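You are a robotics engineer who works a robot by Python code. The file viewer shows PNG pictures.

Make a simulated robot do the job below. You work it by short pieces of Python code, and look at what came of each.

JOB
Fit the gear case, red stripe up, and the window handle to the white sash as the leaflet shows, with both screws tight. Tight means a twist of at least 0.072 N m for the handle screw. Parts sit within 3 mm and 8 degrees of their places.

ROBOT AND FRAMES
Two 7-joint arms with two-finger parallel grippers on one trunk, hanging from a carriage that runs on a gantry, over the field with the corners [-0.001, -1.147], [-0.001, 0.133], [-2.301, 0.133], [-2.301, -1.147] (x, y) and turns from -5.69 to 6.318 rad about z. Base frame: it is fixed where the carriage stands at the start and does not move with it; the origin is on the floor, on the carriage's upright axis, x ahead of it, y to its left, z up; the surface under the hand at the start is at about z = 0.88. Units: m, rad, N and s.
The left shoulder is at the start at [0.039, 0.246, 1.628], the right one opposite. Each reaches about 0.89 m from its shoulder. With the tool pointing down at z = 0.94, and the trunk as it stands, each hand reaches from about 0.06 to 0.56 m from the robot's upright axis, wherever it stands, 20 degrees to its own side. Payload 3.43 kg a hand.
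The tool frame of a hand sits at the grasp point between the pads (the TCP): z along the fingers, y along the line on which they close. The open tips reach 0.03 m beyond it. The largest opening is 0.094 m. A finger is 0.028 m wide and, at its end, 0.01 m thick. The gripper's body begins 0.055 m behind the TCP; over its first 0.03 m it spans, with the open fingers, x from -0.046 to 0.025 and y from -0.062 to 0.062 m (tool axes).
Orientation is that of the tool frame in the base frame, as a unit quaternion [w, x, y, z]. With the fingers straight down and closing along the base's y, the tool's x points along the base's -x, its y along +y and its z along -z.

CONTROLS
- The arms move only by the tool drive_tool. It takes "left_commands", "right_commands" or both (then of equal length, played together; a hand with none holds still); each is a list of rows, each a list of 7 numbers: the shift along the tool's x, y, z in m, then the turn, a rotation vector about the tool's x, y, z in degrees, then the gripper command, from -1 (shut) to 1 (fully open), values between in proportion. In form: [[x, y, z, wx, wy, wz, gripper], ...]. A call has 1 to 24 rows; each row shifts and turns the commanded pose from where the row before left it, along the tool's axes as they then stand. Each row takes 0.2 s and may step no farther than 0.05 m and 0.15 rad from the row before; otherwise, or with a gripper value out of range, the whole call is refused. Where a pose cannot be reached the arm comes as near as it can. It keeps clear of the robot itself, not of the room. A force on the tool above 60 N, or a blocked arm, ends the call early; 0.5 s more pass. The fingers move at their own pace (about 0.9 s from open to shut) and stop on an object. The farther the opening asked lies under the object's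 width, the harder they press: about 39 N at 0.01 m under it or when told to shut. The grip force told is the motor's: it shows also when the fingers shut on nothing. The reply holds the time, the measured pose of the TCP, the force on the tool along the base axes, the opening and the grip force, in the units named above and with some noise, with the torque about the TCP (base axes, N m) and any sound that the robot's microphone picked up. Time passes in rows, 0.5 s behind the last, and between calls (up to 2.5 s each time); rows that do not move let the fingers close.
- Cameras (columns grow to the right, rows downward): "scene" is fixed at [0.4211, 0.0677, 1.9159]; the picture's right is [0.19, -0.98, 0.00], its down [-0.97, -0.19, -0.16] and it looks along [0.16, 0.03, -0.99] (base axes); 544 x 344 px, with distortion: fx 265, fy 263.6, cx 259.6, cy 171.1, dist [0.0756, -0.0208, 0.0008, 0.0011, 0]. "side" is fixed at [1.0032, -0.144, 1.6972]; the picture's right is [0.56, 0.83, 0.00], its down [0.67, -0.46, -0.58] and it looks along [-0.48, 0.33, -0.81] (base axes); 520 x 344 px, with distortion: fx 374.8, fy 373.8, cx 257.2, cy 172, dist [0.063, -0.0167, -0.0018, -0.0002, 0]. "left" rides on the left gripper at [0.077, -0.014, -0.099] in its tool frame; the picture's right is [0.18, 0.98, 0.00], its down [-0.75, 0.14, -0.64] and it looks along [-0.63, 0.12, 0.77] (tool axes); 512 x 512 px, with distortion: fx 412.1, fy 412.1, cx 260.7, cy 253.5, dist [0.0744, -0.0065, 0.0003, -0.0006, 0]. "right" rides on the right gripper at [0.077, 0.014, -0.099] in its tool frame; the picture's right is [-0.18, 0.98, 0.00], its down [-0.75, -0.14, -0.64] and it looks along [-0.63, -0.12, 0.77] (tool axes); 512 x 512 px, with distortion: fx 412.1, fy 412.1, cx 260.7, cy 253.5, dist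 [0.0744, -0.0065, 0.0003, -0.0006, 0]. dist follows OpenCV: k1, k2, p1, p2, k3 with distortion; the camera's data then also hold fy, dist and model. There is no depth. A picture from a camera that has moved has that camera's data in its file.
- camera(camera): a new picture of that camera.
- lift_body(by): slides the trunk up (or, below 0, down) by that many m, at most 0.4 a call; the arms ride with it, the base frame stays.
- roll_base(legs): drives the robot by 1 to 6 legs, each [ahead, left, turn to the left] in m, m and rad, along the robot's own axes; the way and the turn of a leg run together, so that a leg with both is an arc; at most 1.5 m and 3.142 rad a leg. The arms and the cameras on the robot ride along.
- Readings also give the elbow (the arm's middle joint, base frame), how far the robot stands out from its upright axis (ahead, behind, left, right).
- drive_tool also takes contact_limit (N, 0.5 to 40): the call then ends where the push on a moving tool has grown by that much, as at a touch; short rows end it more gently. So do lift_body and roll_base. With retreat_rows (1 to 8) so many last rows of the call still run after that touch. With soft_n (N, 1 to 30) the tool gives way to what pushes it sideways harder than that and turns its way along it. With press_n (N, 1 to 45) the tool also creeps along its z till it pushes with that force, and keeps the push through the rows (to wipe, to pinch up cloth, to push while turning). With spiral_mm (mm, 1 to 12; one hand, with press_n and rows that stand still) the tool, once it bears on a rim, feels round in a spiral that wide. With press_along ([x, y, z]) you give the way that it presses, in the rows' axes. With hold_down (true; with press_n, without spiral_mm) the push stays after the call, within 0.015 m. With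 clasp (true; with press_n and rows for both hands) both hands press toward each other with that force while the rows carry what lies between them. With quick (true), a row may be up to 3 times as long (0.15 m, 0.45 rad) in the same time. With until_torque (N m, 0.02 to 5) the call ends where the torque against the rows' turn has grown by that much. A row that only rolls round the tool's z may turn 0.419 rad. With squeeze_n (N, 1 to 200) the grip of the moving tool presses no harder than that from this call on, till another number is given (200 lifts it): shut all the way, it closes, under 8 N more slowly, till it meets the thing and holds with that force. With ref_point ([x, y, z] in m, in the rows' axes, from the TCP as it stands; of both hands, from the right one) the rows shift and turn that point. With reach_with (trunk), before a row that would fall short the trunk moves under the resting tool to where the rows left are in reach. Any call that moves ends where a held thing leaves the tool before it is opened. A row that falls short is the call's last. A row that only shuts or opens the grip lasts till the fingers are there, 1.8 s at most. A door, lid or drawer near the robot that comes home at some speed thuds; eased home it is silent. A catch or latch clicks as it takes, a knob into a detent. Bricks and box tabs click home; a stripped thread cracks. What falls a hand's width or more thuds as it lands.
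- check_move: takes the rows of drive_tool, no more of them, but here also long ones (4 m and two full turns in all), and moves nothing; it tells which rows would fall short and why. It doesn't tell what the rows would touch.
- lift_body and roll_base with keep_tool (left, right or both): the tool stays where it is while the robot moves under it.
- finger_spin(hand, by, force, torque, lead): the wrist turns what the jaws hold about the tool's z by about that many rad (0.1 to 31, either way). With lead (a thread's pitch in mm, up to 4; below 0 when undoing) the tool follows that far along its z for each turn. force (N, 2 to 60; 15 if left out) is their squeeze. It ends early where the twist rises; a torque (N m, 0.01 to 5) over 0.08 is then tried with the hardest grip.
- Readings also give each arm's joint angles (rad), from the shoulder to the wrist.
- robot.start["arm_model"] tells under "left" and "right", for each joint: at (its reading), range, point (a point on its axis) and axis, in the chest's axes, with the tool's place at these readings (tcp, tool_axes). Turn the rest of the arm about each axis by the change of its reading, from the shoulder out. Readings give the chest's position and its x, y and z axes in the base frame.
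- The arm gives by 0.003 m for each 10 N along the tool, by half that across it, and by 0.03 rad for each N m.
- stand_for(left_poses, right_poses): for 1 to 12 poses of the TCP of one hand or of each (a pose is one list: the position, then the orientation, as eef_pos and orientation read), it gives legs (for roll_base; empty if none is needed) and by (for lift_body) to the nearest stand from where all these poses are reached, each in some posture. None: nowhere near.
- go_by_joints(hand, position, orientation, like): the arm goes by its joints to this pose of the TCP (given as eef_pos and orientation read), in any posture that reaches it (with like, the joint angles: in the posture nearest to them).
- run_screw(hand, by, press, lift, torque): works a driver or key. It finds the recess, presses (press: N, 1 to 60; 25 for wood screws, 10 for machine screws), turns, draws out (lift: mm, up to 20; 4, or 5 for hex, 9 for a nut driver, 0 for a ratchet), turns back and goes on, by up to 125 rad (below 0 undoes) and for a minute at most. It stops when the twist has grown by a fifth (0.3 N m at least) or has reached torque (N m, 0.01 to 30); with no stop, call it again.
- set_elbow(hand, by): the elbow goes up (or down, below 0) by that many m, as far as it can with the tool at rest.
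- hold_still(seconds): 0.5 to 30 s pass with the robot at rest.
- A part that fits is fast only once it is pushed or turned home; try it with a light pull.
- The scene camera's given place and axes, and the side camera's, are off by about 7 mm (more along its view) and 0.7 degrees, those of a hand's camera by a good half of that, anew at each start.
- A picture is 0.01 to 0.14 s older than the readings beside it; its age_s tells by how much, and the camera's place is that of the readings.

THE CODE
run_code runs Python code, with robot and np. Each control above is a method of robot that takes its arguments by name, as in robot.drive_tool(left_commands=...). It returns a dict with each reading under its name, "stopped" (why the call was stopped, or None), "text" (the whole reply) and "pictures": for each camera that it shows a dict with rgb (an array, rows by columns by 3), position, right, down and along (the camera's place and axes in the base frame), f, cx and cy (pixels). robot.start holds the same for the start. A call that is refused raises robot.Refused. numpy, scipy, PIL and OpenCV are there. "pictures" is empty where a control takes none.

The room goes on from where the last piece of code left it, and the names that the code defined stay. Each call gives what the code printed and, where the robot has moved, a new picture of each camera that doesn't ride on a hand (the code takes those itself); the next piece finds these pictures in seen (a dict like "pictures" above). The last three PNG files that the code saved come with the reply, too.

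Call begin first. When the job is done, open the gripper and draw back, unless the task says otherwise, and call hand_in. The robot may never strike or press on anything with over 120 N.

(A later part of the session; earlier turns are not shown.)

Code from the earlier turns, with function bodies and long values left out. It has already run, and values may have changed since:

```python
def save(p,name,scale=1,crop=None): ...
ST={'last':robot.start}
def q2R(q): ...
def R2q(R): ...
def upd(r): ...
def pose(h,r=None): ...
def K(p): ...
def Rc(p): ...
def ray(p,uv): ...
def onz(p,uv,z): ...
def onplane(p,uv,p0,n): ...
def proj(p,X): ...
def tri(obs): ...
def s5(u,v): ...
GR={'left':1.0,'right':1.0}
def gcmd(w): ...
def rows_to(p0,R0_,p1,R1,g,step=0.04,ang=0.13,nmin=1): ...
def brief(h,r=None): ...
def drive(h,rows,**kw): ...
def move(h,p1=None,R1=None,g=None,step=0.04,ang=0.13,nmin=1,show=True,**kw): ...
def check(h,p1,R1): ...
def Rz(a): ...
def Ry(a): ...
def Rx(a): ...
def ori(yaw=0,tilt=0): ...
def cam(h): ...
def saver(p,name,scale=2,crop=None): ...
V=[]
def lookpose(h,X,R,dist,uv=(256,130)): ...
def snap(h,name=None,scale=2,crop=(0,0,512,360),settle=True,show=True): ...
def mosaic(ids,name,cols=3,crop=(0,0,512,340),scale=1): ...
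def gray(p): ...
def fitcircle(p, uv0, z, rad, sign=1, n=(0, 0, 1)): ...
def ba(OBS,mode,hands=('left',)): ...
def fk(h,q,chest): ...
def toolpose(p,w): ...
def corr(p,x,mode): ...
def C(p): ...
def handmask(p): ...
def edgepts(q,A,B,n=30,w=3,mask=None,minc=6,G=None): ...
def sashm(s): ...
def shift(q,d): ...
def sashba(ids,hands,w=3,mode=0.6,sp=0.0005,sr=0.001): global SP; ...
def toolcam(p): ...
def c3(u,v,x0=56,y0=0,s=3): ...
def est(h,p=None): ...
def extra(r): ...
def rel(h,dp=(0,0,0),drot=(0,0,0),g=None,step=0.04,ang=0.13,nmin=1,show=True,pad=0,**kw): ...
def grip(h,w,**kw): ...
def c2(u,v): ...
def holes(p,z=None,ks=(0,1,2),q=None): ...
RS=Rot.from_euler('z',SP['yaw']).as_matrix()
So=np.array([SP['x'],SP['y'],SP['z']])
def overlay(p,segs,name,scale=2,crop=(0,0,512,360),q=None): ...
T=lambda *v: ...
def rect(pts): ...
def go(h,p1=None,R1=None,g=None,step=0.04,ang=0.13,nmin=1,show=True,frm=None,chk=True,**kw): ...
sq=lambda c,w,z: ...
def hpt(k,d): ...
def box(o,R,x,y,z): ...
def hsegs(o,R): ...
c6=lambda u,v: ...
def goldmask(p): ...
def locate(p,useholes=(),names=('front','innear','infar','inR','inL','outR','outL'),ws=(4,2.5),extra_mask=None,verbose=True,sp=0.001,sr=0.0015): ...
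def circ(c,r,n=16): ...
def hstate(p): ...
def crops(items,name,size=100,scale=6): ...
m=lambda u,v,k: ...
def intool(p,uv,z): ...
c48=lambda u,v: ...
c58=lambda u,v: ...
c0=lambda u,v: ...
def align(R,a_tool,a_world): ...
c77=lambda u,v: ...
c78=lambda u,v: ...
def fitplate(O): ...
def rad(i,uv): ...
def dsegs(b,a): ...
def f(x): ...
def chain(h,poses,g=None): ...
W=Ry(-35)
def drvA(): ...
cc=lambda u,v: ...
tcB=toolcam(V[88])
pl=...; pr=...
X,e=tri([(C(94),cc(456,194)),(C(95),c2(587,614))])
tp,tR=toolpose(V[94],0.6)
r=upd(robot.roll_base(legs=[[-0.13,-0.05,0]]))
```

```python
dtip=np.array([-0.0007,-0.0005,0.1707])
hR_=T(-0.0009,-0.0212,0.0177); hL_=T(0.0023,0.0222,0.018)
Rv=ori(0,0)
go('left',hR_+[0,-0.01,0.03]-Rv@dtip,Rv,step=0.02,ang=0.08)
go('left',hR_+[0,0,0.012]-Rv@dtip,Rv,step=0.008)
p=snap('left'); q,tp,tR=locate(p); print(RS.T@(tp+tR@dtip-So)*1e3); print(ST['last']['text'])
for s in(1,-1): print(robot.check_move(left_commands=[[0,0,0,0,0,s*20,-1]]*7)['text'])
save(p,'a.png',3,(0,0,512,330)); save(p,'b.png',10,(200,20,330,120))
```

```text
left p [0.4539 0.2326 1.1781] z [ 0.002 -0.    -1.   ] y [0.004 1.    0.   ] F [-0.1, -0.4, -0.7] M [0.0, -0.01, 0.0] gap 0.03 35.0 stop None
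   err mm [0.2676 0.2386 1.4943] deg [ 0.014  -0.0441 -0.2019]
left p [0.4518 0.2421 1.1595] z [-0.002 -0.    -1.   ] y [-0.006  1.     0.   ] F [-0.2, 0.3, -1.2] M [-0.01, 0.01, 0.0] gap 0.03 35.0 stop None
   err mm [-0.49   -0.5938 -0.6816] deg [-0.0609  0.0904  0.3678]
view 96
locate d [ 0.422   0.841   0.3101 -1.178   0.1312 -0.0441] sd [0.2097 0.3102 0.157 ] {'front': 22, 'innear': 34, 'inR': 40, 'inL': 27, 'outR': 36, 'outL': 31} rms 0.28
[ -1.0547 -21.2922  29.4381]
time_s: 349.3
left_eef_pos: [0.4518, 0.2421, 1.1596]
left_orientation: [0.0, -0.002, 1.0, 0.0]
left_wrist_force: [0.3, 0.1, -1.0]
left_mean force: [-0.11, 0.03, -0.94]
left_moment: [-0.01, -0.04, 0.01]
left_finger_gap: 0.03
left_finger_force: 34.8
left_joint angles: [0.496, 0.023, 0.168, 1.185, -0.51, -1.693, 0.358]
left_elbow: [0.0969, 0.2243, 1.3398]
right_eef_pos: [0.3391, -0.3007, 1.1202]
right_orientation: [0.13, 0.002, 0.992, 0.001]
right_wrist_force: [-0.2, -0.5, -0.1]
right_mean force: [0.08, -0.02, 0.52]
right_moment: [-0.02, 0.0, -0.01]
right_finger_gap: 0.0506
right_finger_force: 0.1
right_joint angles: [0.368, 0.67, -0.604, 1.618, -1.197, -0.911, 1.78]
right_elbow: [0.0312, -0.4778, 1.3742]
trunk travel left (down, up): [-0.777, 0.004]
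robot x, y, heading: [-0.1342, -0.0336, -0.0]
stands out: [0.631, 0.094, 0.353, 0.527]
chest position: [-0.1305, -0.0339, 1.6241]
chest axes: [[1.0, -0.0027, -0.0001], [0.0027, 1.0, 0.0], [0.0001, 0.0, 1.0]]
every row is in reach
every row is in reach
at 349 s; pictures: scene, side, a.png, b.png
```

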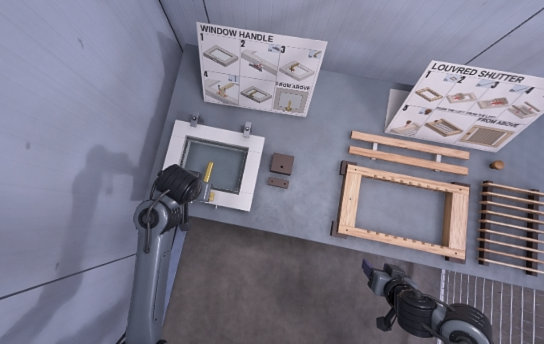

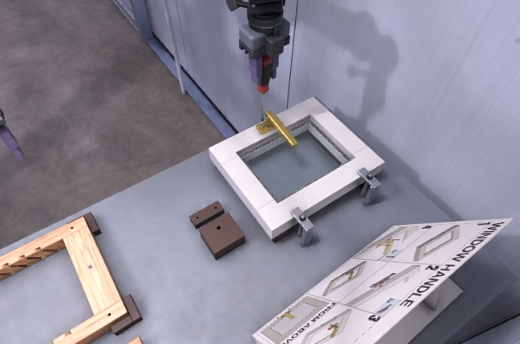

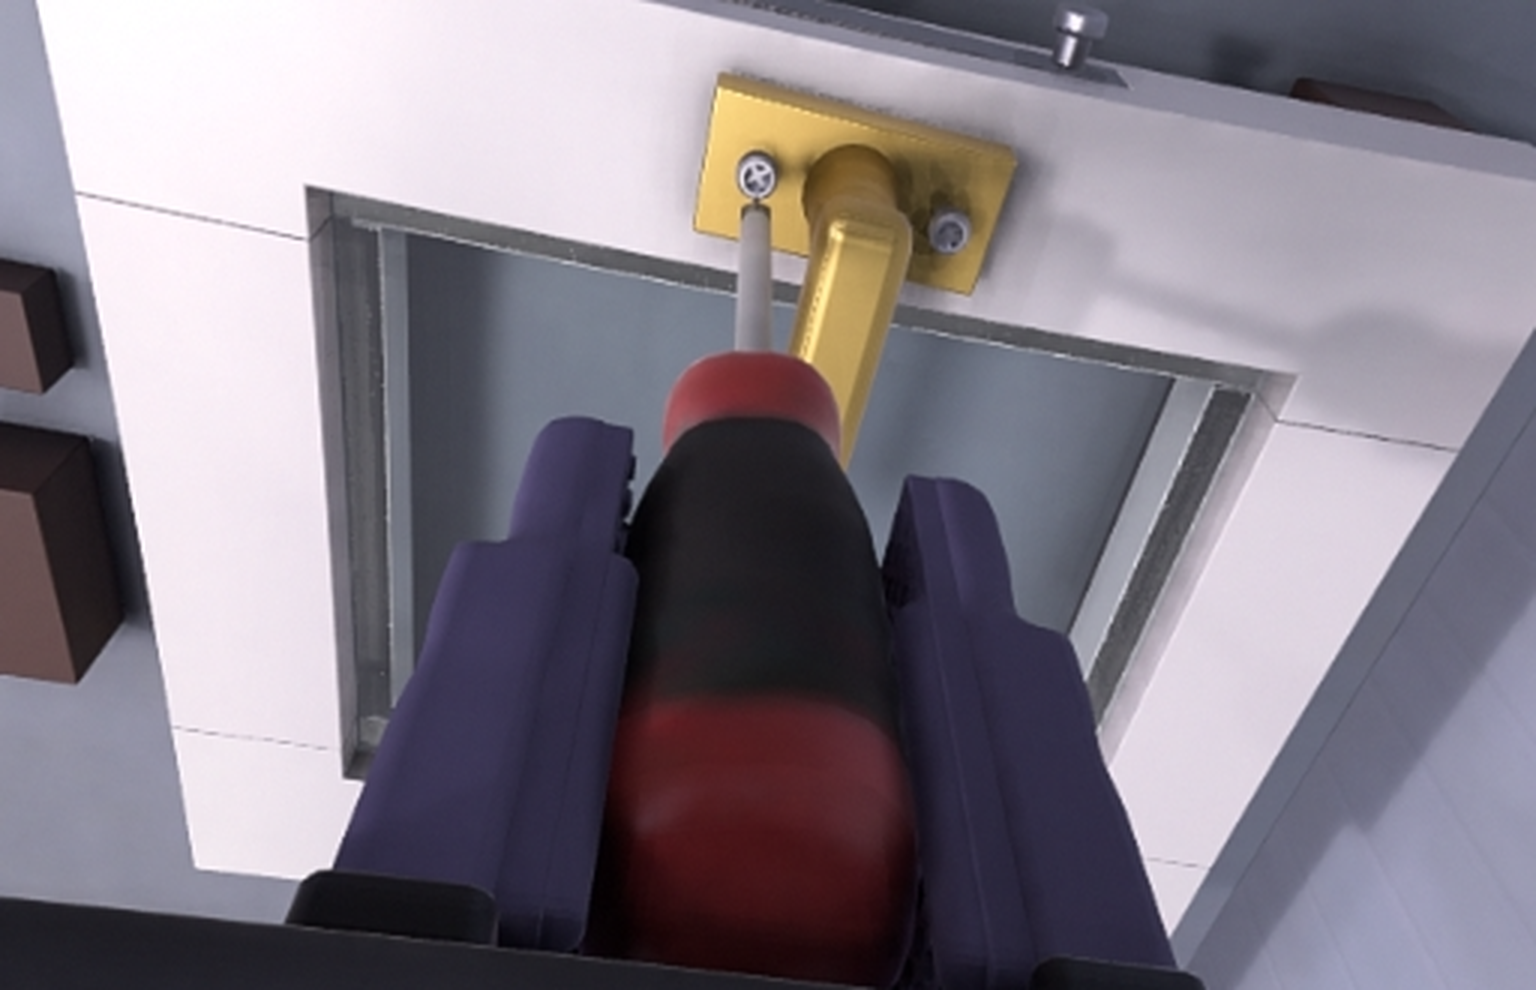

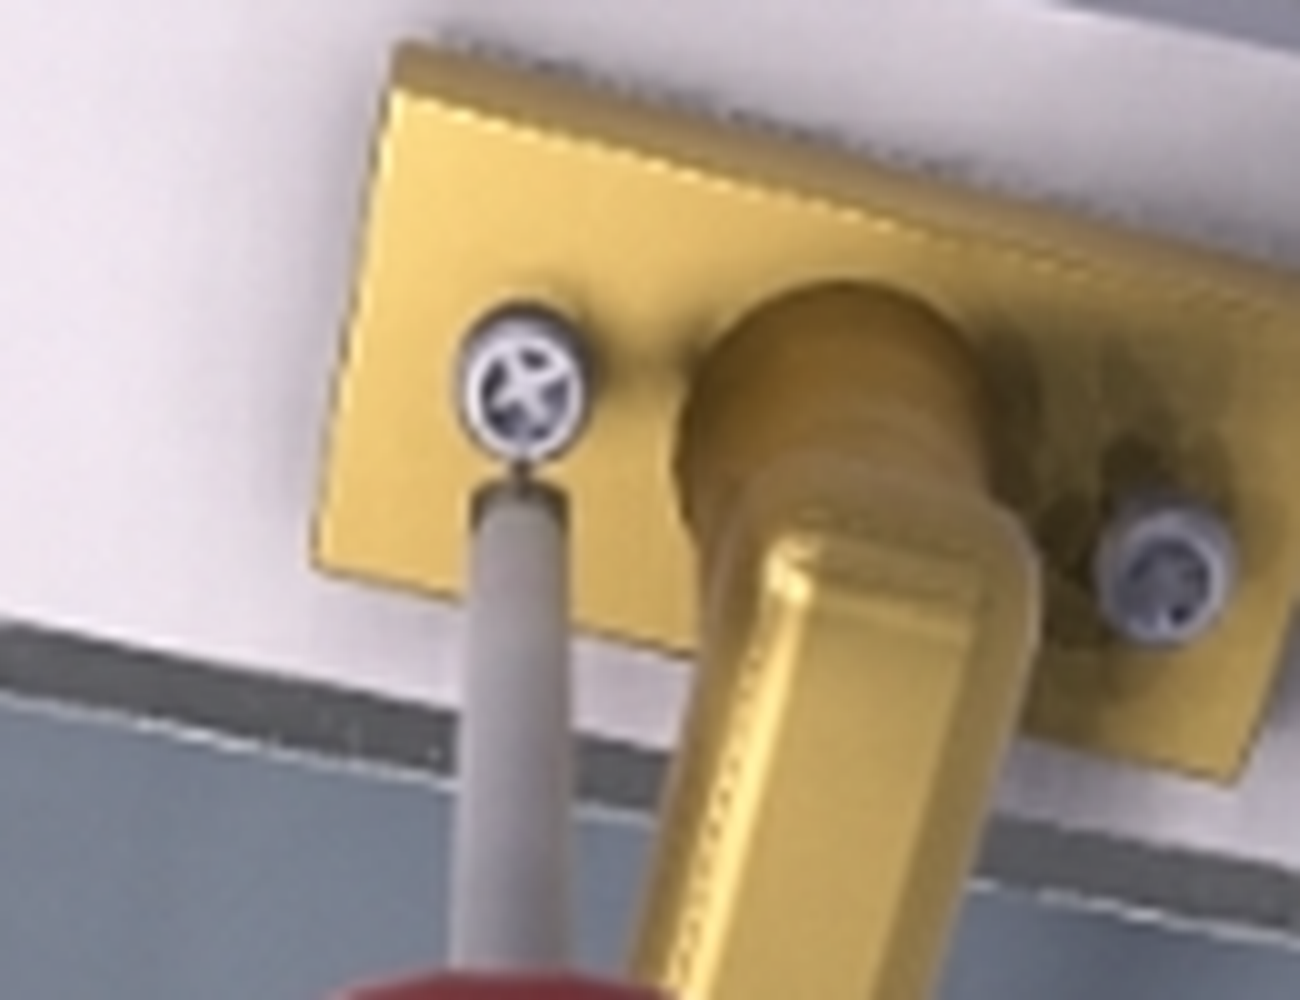

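```python
print((proj(q,tp+tR@dtip)-[200,20]+.5)*10,(proj(q,hR_)-[200,20]+.5)*10)
rel('left',[0.0002,0.0001,-0.0065],step=0.003)
r=upd(robot.run_screw(hand='left',by=10,press=10,lift=4,torque=0.11)); print(r['text'])
p=snap('left'); save(p,'a.png',3,(0,0,512,330)); save(p,'b.png',10,(190,10,330,120))
```

```text
[523.8901 451.2908] [526.8671 397.0469]
left p [0.4516 0.2412 1.1532] z [ 0.002  0.    -1.   ] y [-0.006  1.    -0.   ] F [-0.5, -0.9, -0.2] M [0.03, 0.01, -0.01] gap 0.03 34.8 stop None
time_s: 397.7
left_eef_pos: [0.4494, 0.2404, 1.1428]
left_orientation: [0.003, 0.599, 0.8, 0.002]
left_wrist_force: [0.4, -0.1, -0.9]
left_moment: [0.0, -0.08, 0.01]
left_finger_gap: 0.0299
left_finger_force: 34.7
left_joint angles: [0.599, 0.11, 0.147, 0.967, -1.143, -1.559, -0.323]
left_elbow: [0.124, 0.2561, 1.3657]
right_eef_pos: [0.3393, -0.3007, 1.1204]
right_orientation: [0.13, 0.002, 0.992, 0.001]
right_wrist_force: [-0.1, 0.3, 0.5]
right_moment: [0.0, 0.01, -0.02]
right_finger_gap: 0.0506
right_finger_force: 0.1
right_joint angles: [0.368, 0.67, -0.604, 1.618, -1.197, -0.911, 1.778]
right_elbow: [0.0312, -0.4773, 1.3774]
trunk travel left (down, up): [-0.777, 0.004]
robot x, y, heading: [-0.1342, -0.0336, -0.0]
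stands out: [0.632, 0.094, 0.392, 0.527]
chest position: [-0.1299, -0.0333, 1.6244]
chest axes: [[1.0, -0.0027, 0.0001], [0.0027, 1.0, 0.0], [-0.0001, 0.0, 1.0]]
turned: 9.983
view 97
at 398 s; pictures: scene, side, a.png, b.png
```

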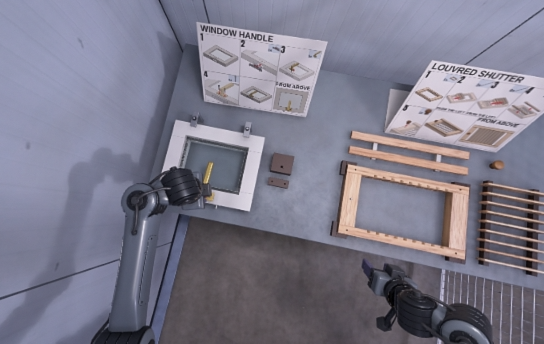

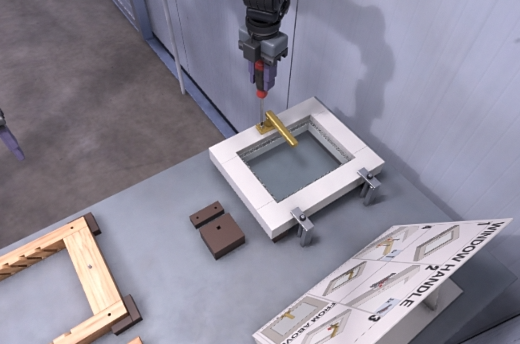

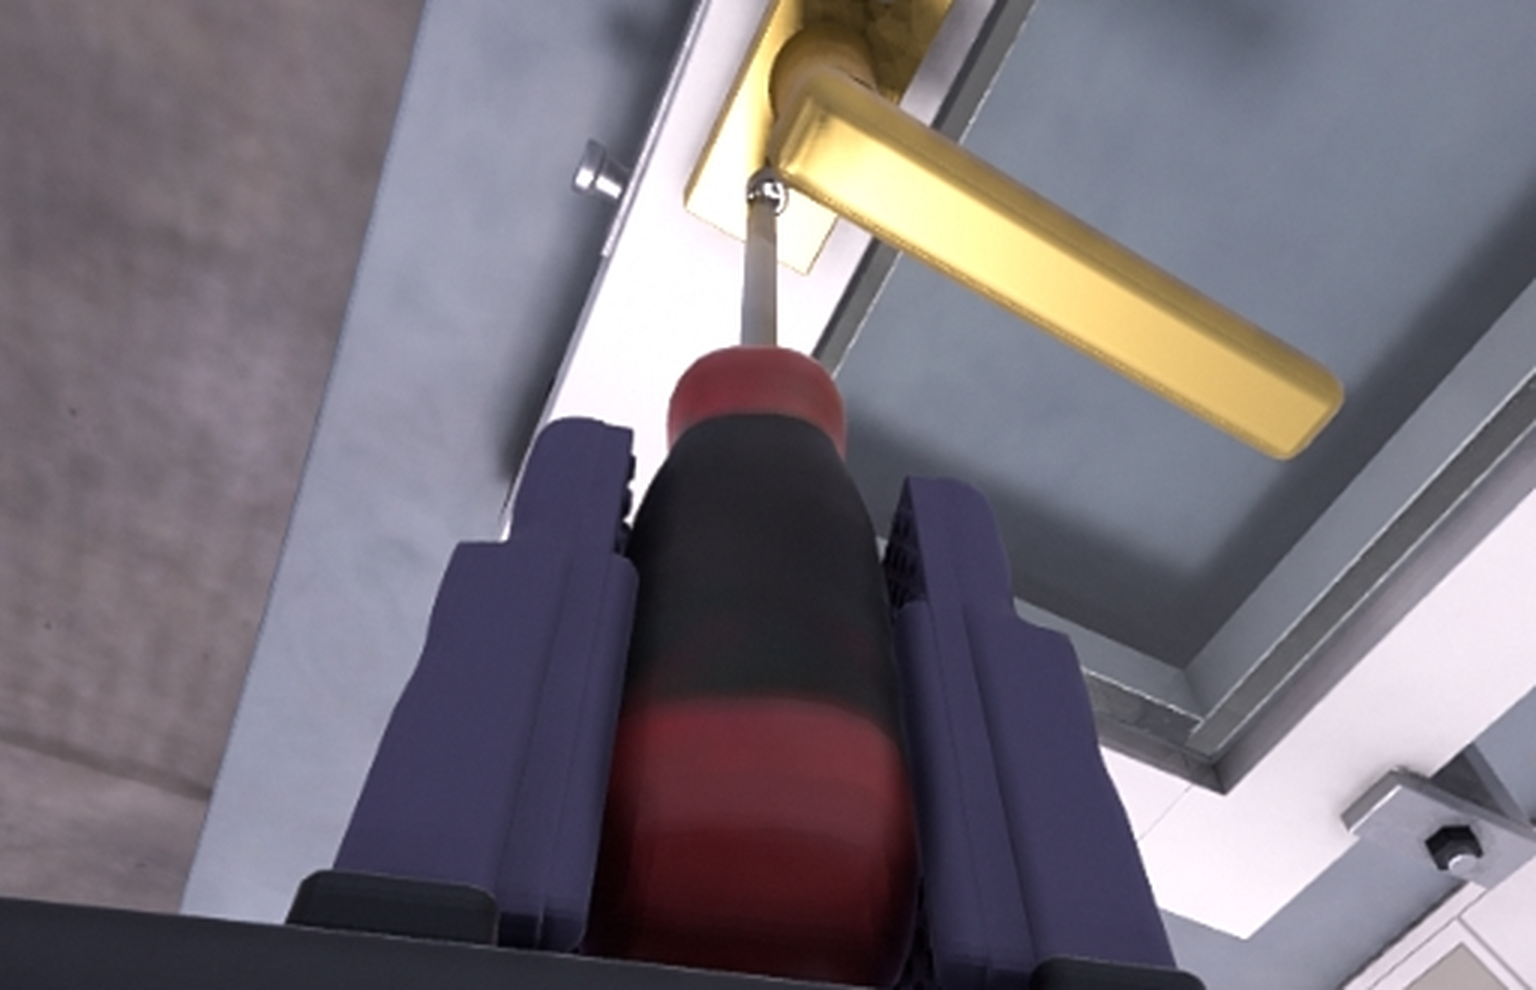

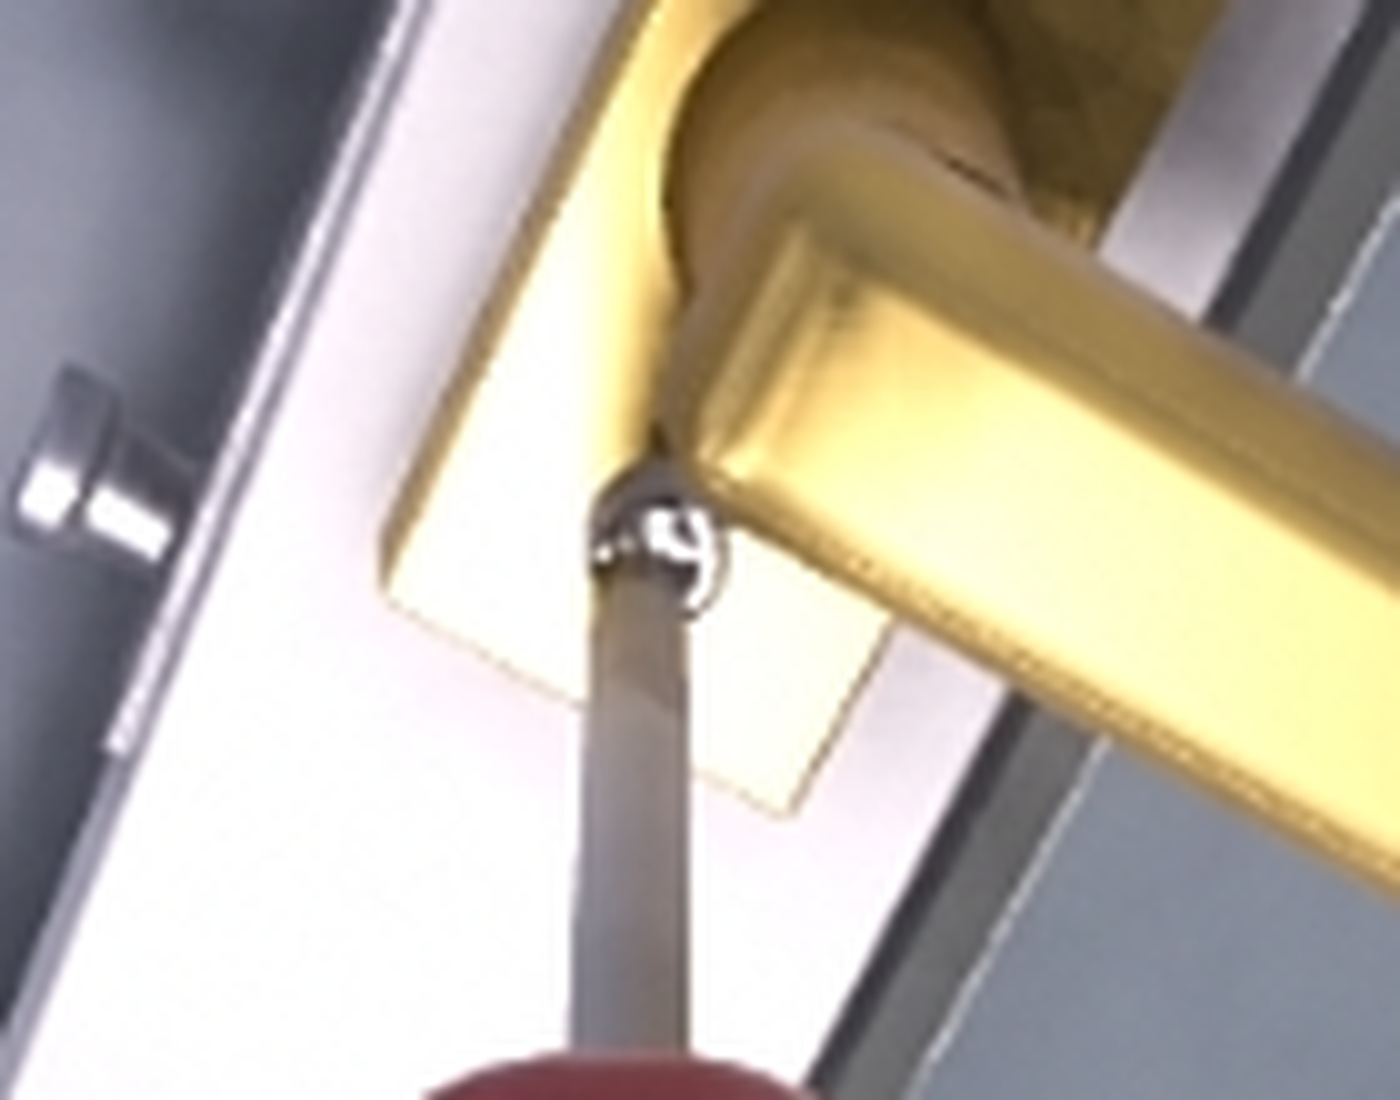

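```python
rel('left',[0,0,0.016],step=0.004,contact_limit=4)
e,eR=est('left'); go('left',hR_+[0,0,0.014]-Rv@dtip,Rv,ang=0.1)
p=snap('left'); q,tp,tR=locate(p); print(RS.T@(tp+tR@dtip-So)*1e3)
save(p,'a.png',3,(0,0,512,330)); save(p,'b.png',9,(220,0,390,110))
```

```text
left p [0.4503 0.2408 1.1593] z [ 0.0032 -0.0024 -1.    ] y [0.96   0.28   0.0024] F [0.0, 0.5, -0.7] M [0.02, -0.01, -0.02] gap 0.0299 35.1 stop None
left p [0.4527 0.2433 1.1611] z [ 0.     0.002 -1.   ] y [0.    1.    0.002] F [-0.8, 0.3, -0.4] M [0.01, 0.0, -0.01] gap 0.0299 35.2 stop None
   err mm [-0.178   0.4596 -1.0295] deg [0.1333 0.0331 0.0193]
view 98
locate d [-0.0897  0.0173  0.3194 -1.6977  0.2366 -0.718 ] sd [0.2097 0.3128 0.1536] {'front': 22, 'innear': 33, 'inR': 40, 'inL': 28, 'outR': 37, 'outL': 32} rms 0.29
[ -1.1599 -20.3089  31.1273]
at 403 s; pictures: scene, side, a.png, b.png
```

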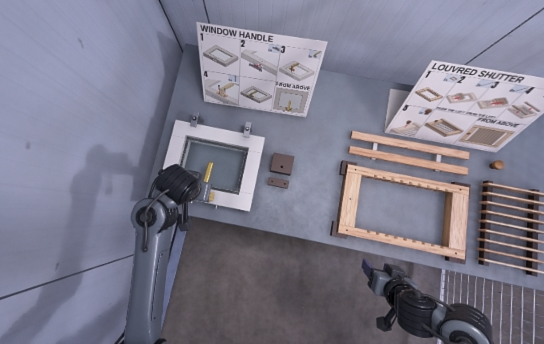

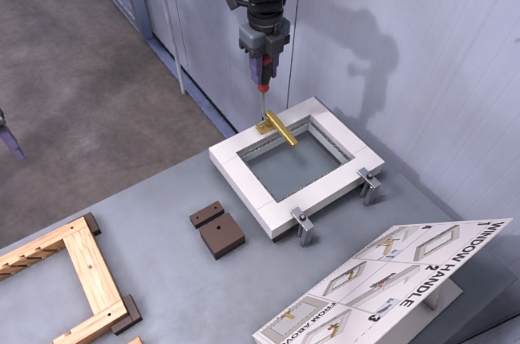

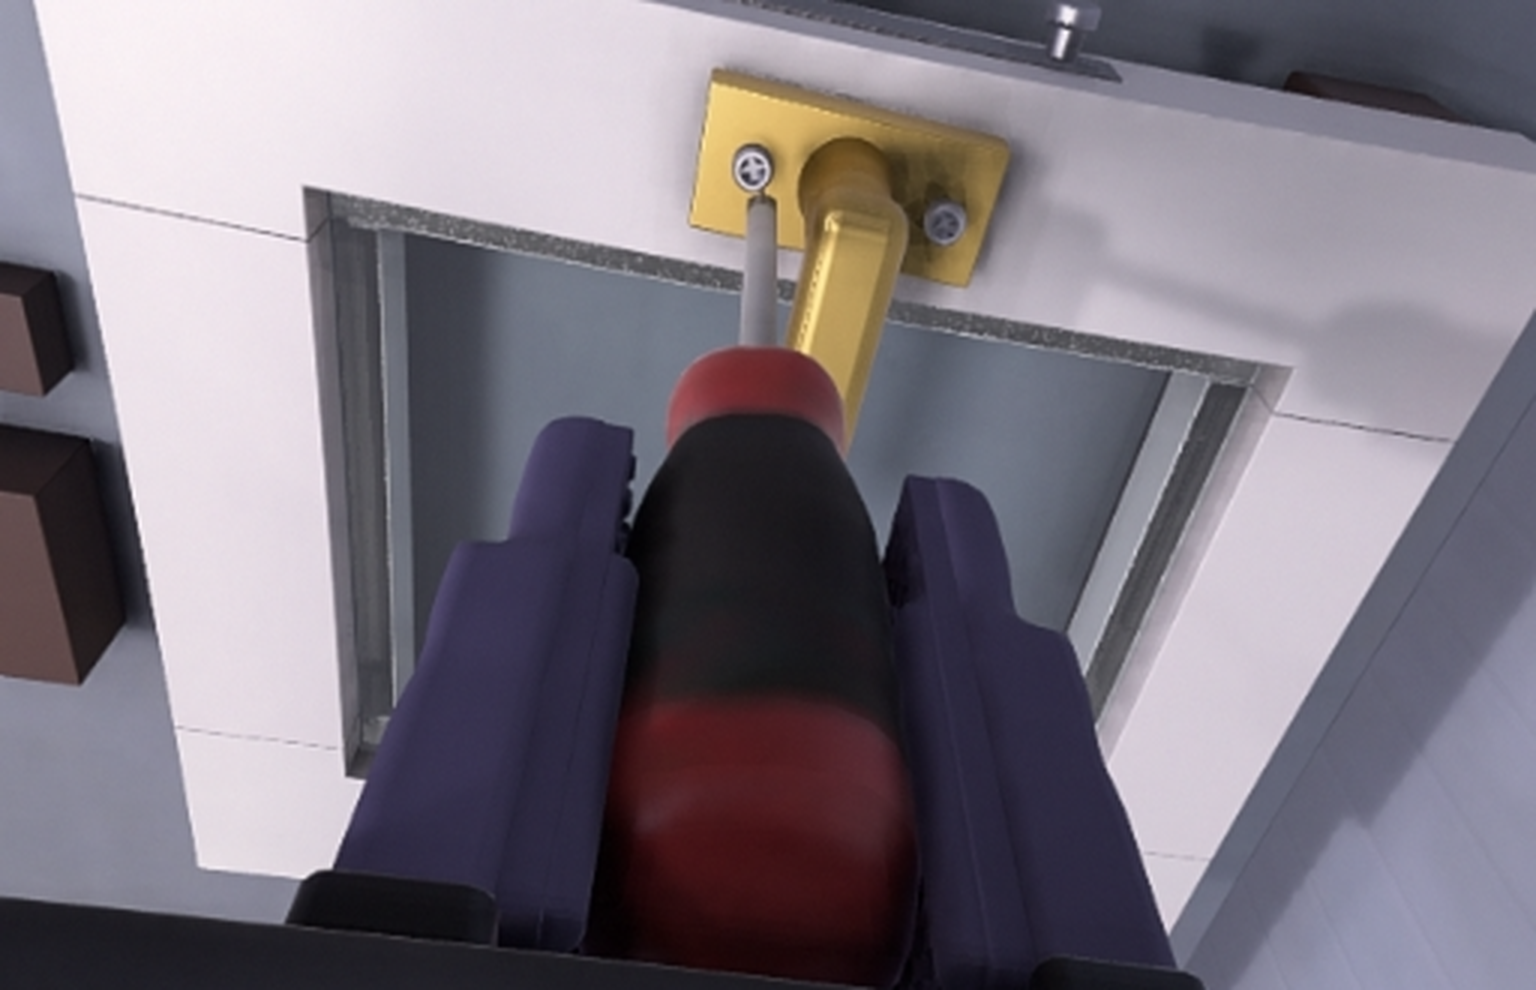

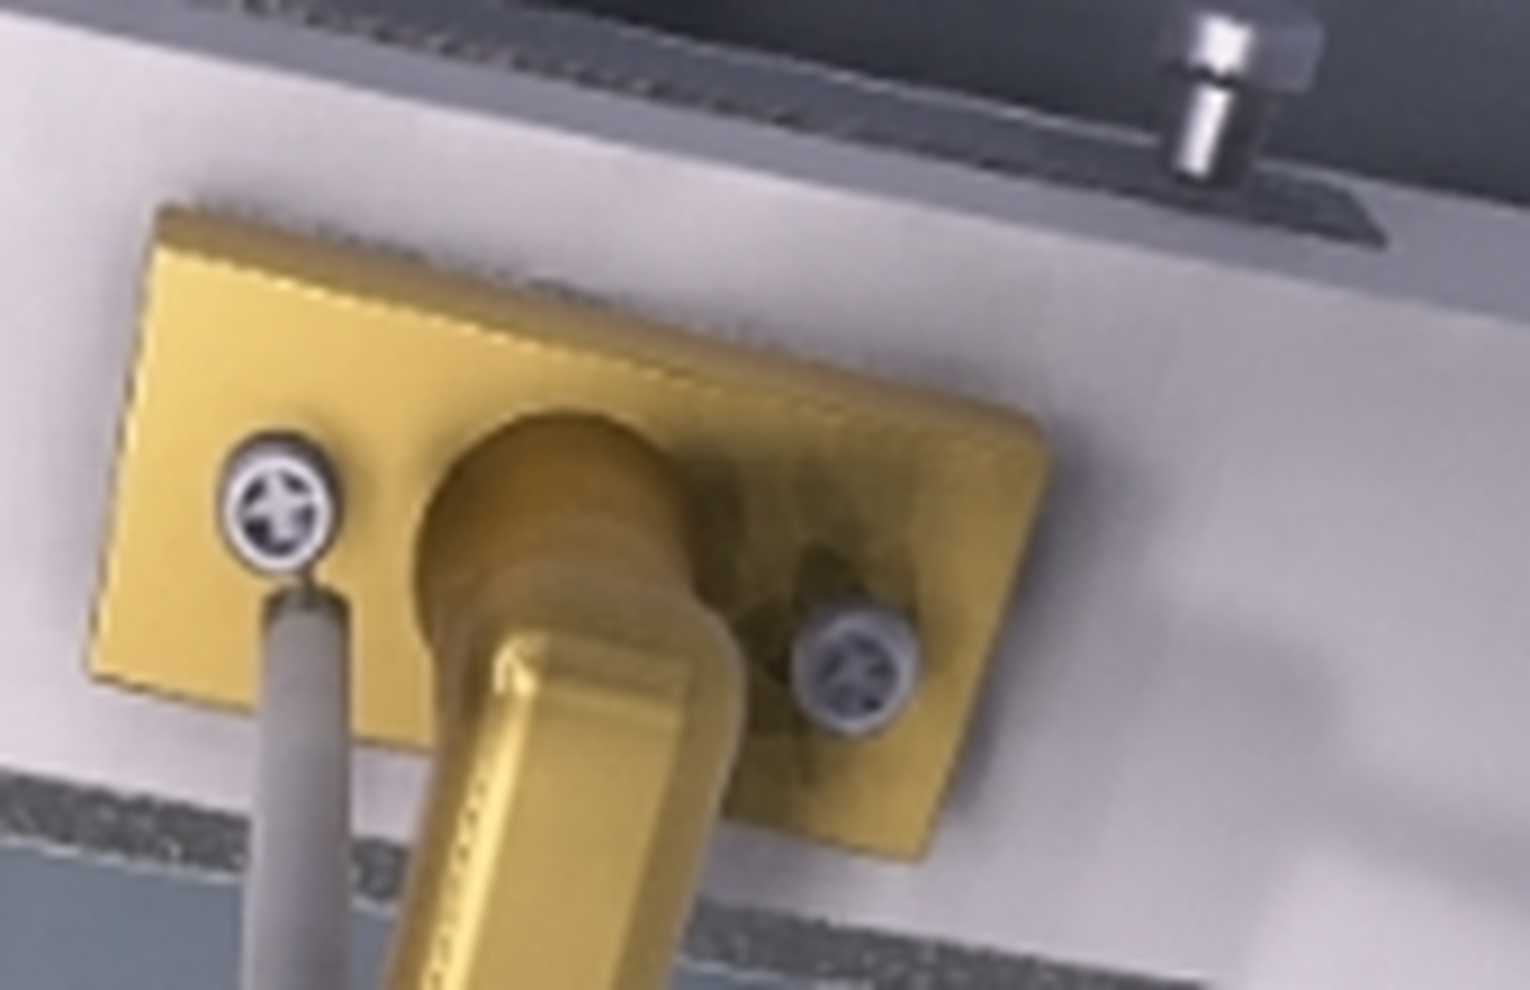

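```python
q98=q; q97,tp97,tR97=locate(V[97]); q96,_,_=locate(V[96],verbose=False)
c98=lambda u,v:c3(u,v,220,0,9)
X,e=tri([(q98,c98(277,511)),(q97,c3(662,562,190,10,10))]); print(RS.T@(X-So)*1e3,e)
for z in(0.0177,0.0165): print(z,RS.T@(onz(q96,c3(523,393,200,20,10),So[2]+z)-So)*1e3,RS.T@(onz(q98,c98(277,511),So[2]+z)-So)*1e3)
print('L',RS.T@(onz(q96,c3(1165,580,200,20,10),So[2]+0.018)-So)*1e3,RS.T@(onz(q98,c98(855,672),So[2]+0.018)-So)*1e3)
print('tip',onplane(tcB,c3(521,455,200,20,10),[0,0,0.1707],[0,0,1])*1e3,onplane(tcB,c98(307,568),[0,0,0.1707],[0,0,1])*1e3)
dtip=onplane(tcB,c98(307,568),[0,0,0.1707],[0,0,1])
print('tip at end of run',RS.T@(tp97+tR97@dtip-So)*1e3)
fitplate([(q98,(-1,-1,0),c98(153,250)),(q98,(-1,1,0),c98(1050,455)),(q98,(1,-1,0),c98(88,677)),(q98,(1,1,0),c98(922,861)),(q97,(-1,-1,0),c3(383,592,190,10,10)),(q97,(1,-1,0),c3(790,820,190,10,10))])
```

```text
locate d [ 0.6626  0.1199  0.3974  0.2102  0.1564 -0.1846] sd [0.262  0.464  0.3782] {'front': 9, 'innear': 7, 'infar': 18, 'inR': 8} rms 0.3
[ -1.6258 -21.5777  16.7876] [0.0001166210404870063, 0.00011662104048702902]
0.0177 [ -1.0642 -21.4468  17.7   ] [ -1.982  -21.5618  17.7   ]
0.0165 [ -0.7367 -21.4035  16.5   ] [ -1.6589 -21.5221  16.5   ]
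L [ 2.2908 21.985  18.    ] [ 1.1656 21.7957 18.    ]
tip [ -0.964   -0.6051 170.7   ] [  0.6006   0.3901 170.7   ]
tip at end of run [ -2.8478 -21.7884  12.3712]
plate [ 0.1959 -0.1532 10.8767] [-0.8764  2.1597 -1.9154] 0.24139269361701718
at 403 s; pictures: none, as the robot has not moved
```

```python
def tipto(X,R=None,step=0.008,**kw):
    R=Rv if R is None else R
    p=snap('left',show=False); q,tp,tR=locate(p,verbose=False)
    return go('left',X-R@dtip,R,frm=(tp,tR),step=step,show=False,**kw)
def tipnow(name=None,crop=(200,0,370,110),scale=9):
    p=snap('left'); q,tp,tR=locate(p,verbose=False); t=RS.T@(tp+tR@dtip-So); print('tip',t*1e3,'z',tR[:,2],'F',ST['last']['left_mean force'])
    if name: save(p,name,scale,crop)
    return q,t
tipto(T(-0.024,-0.021,0.032)); tipto(T(-0.024,0.022,0.032),step=0.012); tipto(T(0.0012,0.0219,0.030))
q,t=tipnow('a.png',(150,0,320,110))
tipto(T(0.0012,0.0219,0.023),step=0.003)
q,t=tipnow('b.png',(150,0,320,110))
```

```text
view 102
tip [ 1.2923 21.8315 30.7807] z [-0.002  0.001 -1.   ] F [0.17, -0.2, -0.92]
view 104
tip [ 1.2923 21.4356 22.8307] z [-0.002   0.0001 -1.    ] F [-0.37, -0.04, -0.79]
at 410 s; pictures: scene, side, a.png, b.png
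```

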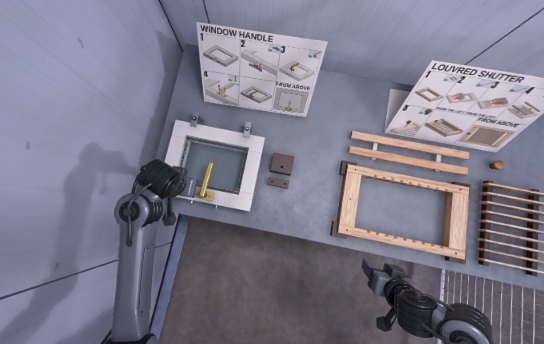

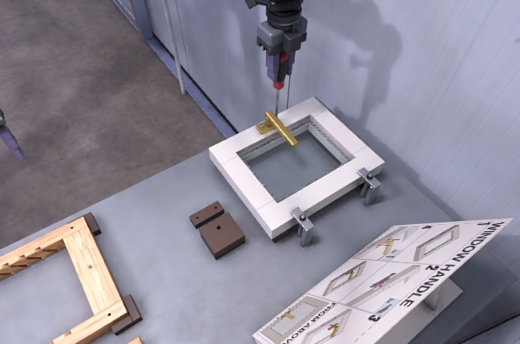

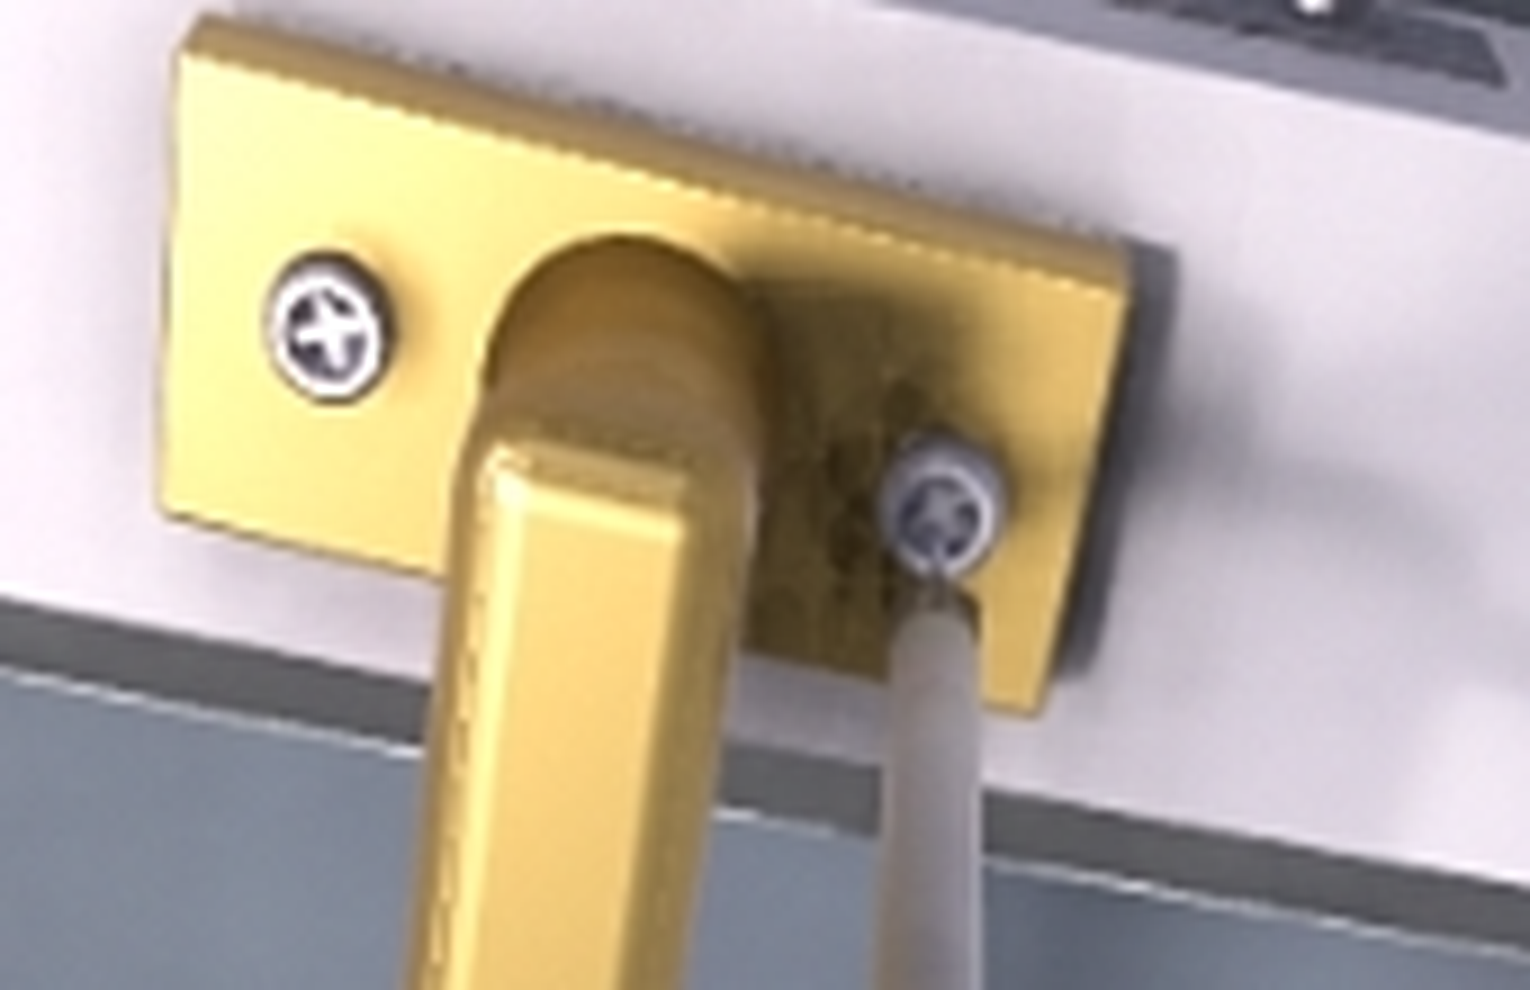

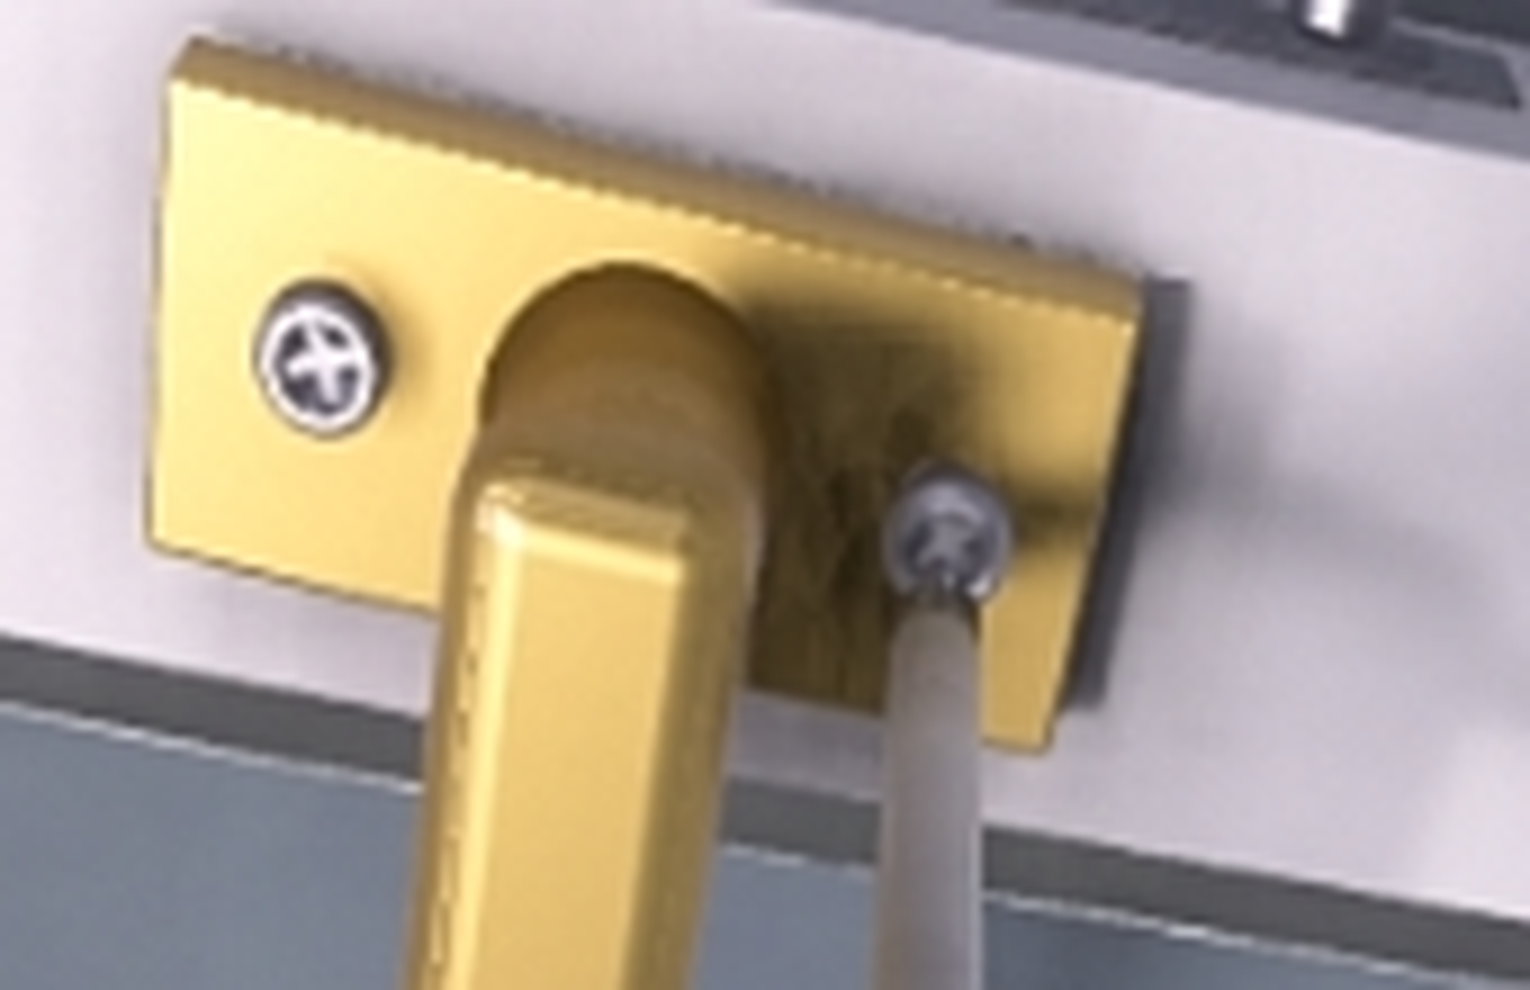

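```python
rel('left',[0,0.0005,0],show=False)
def runs(by,torque=0.11,press=10):
    r=upd(robot.run_screw(hand='left',by=by,press=press,lift=4,torque=torque)); extra(r); brief('left'); print(r['time_s'],r['left_elbow'],r['left_joint angles'])
    p=snap('left'); q,tp,tR=locate(p,verbose=False); print('tip',RS.T@(tp+tR@dtip-So)*1e3,'F',ST['last']['left_mean force'],ST['last']['left_moment']); return p,q
pe,qe=runs(12); save(pe,'a.png',9,(170,0,340,110))
rel('left',[0,0,0.016],step=0.004,contact_limit=4,show=False)
go('left',T(0.001,0.022,0.031)-Rv@dtip,Rv,ang=0.1,show=False)
q,t=tipnow('b.png',(150,0,320,110))
```

```text
>> turned: 11.973
left p [0.4506 0.284  1.142 ] z [ 0.0005  0.004  -1.    ] y [-0.2656 -0.9641 -0.004 ] F [0.5, -0.7, 0.1] M [0.03, -0.18, 0.02] gap 0.0299 35.1 stop None
459.6 [0.1639, 0.3319, 1.4303] [0.829, 0.407, -0.496, 0.754, -1.412, -0.941, -1.955]
view 105
tip [-2.7624 21.9322 13.1558] F [0.91, 0.27, -0.21] [0.03, -0.14, 0.02]
Traceback (most recent call last):
  File "code91", line 8, in <module>
    go('left',T(0.001,0.022,0.031)-Rv@dtip,Rv,ang=0.1,show=False)
    ~~^^^^^^^^^^^^^^^^^^^^^^^^^^^^^^^^^^^^^^^^^^^^^^^^^^^^^^^^^^^
  File "code31", line 11, in go
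    if 'every row' not in c and 'reach_with' not in kw: raise RuntimeError(c)
                                                        ^^^^^^^^^^^^^^^^^^^^^
RuntimeError: left hand would fall short: row 12, 13, 14, 15 (row 12: joint 3, 7 at its end (1 is at the shoulder); short by 0.002 m and 0.209 rad; another posture of the arm reaches the last pose; with reach_with the robot looks for a place from which the rows are in reach)
at 462 s; pictures: scene, side, a.png
```

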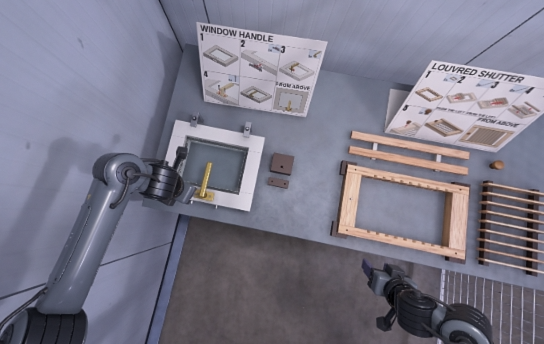

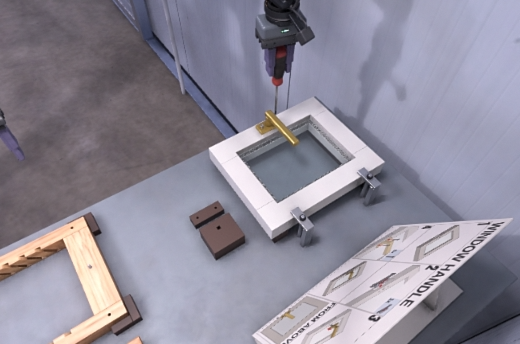

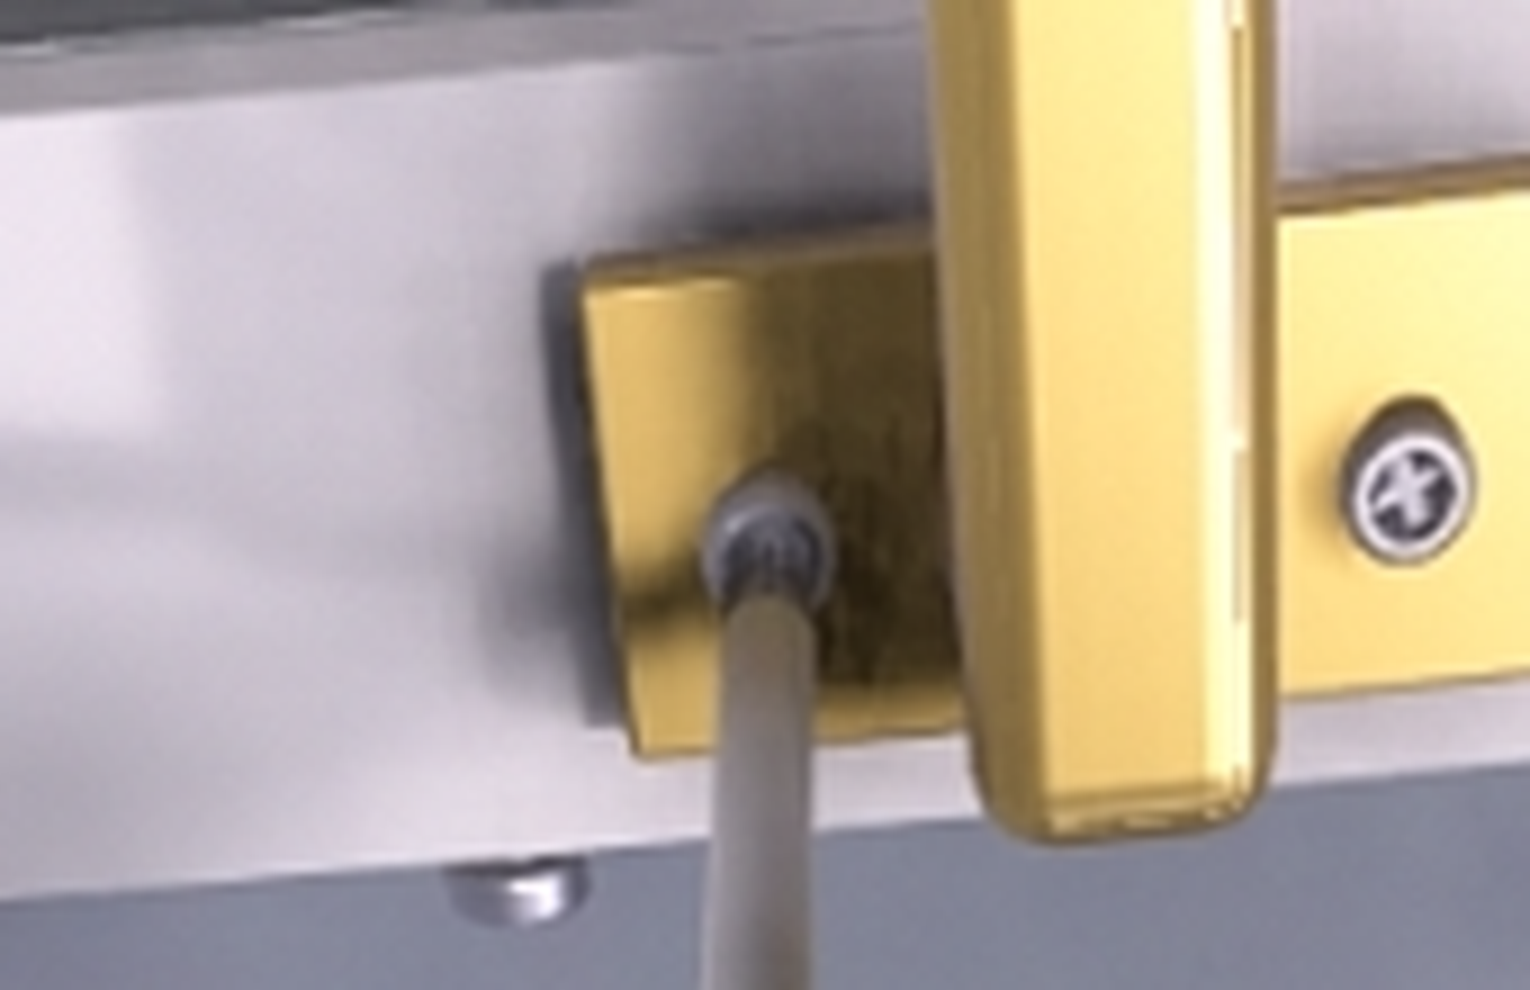

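```python
def unroll(yaw=0):
    e,eR=est('left'); cur=np.degrees(np.arctan2(-eR[0,1],eR[1,1])); d=(yaw-cur+180)%360-180
    j7=ST['last']['left_joint angles'][6]
    if j7<-1.0 and d<0: d+=360
    if j7>1.5 and d>0: d-=360
    n=int(np.ceil(abs(d)/14)); 
    if n: 
        rows=[[0,0,0,0,0,-d/n,GR['left']]]*n; c=robot.check_move(left_commands=rows)['text']
        if 'every row' not in c: raise RuntimeError(c)
        r=drive('left',rows); extra(r)
    print(ST['last']['left_joint angles'],ST['last']['left_elbow'])
print(RS.T@(est('left')[0]+est('left')[1]@dtip-So)*1e3)
unroll()
tipto(T(-0.001,0.022,0.031))
q,t=tipnow('b.png',(150,0,320,110)); i_last=len(V)-1
```

```text
[-5.5888 22.4589 28.1927]
[0.899, 0.457, -0.684, 0.791, -1.456, -0.777, 1.583] [0.1683, 0.3455, 1.4497]
view 107
tip [-1.5453 22.04   30.9969] z [-0.0021 -0.0012 -1.    ] F [0.49, 0.22, -1.07]
at 466 s; pictures: scene, side, b.png
```

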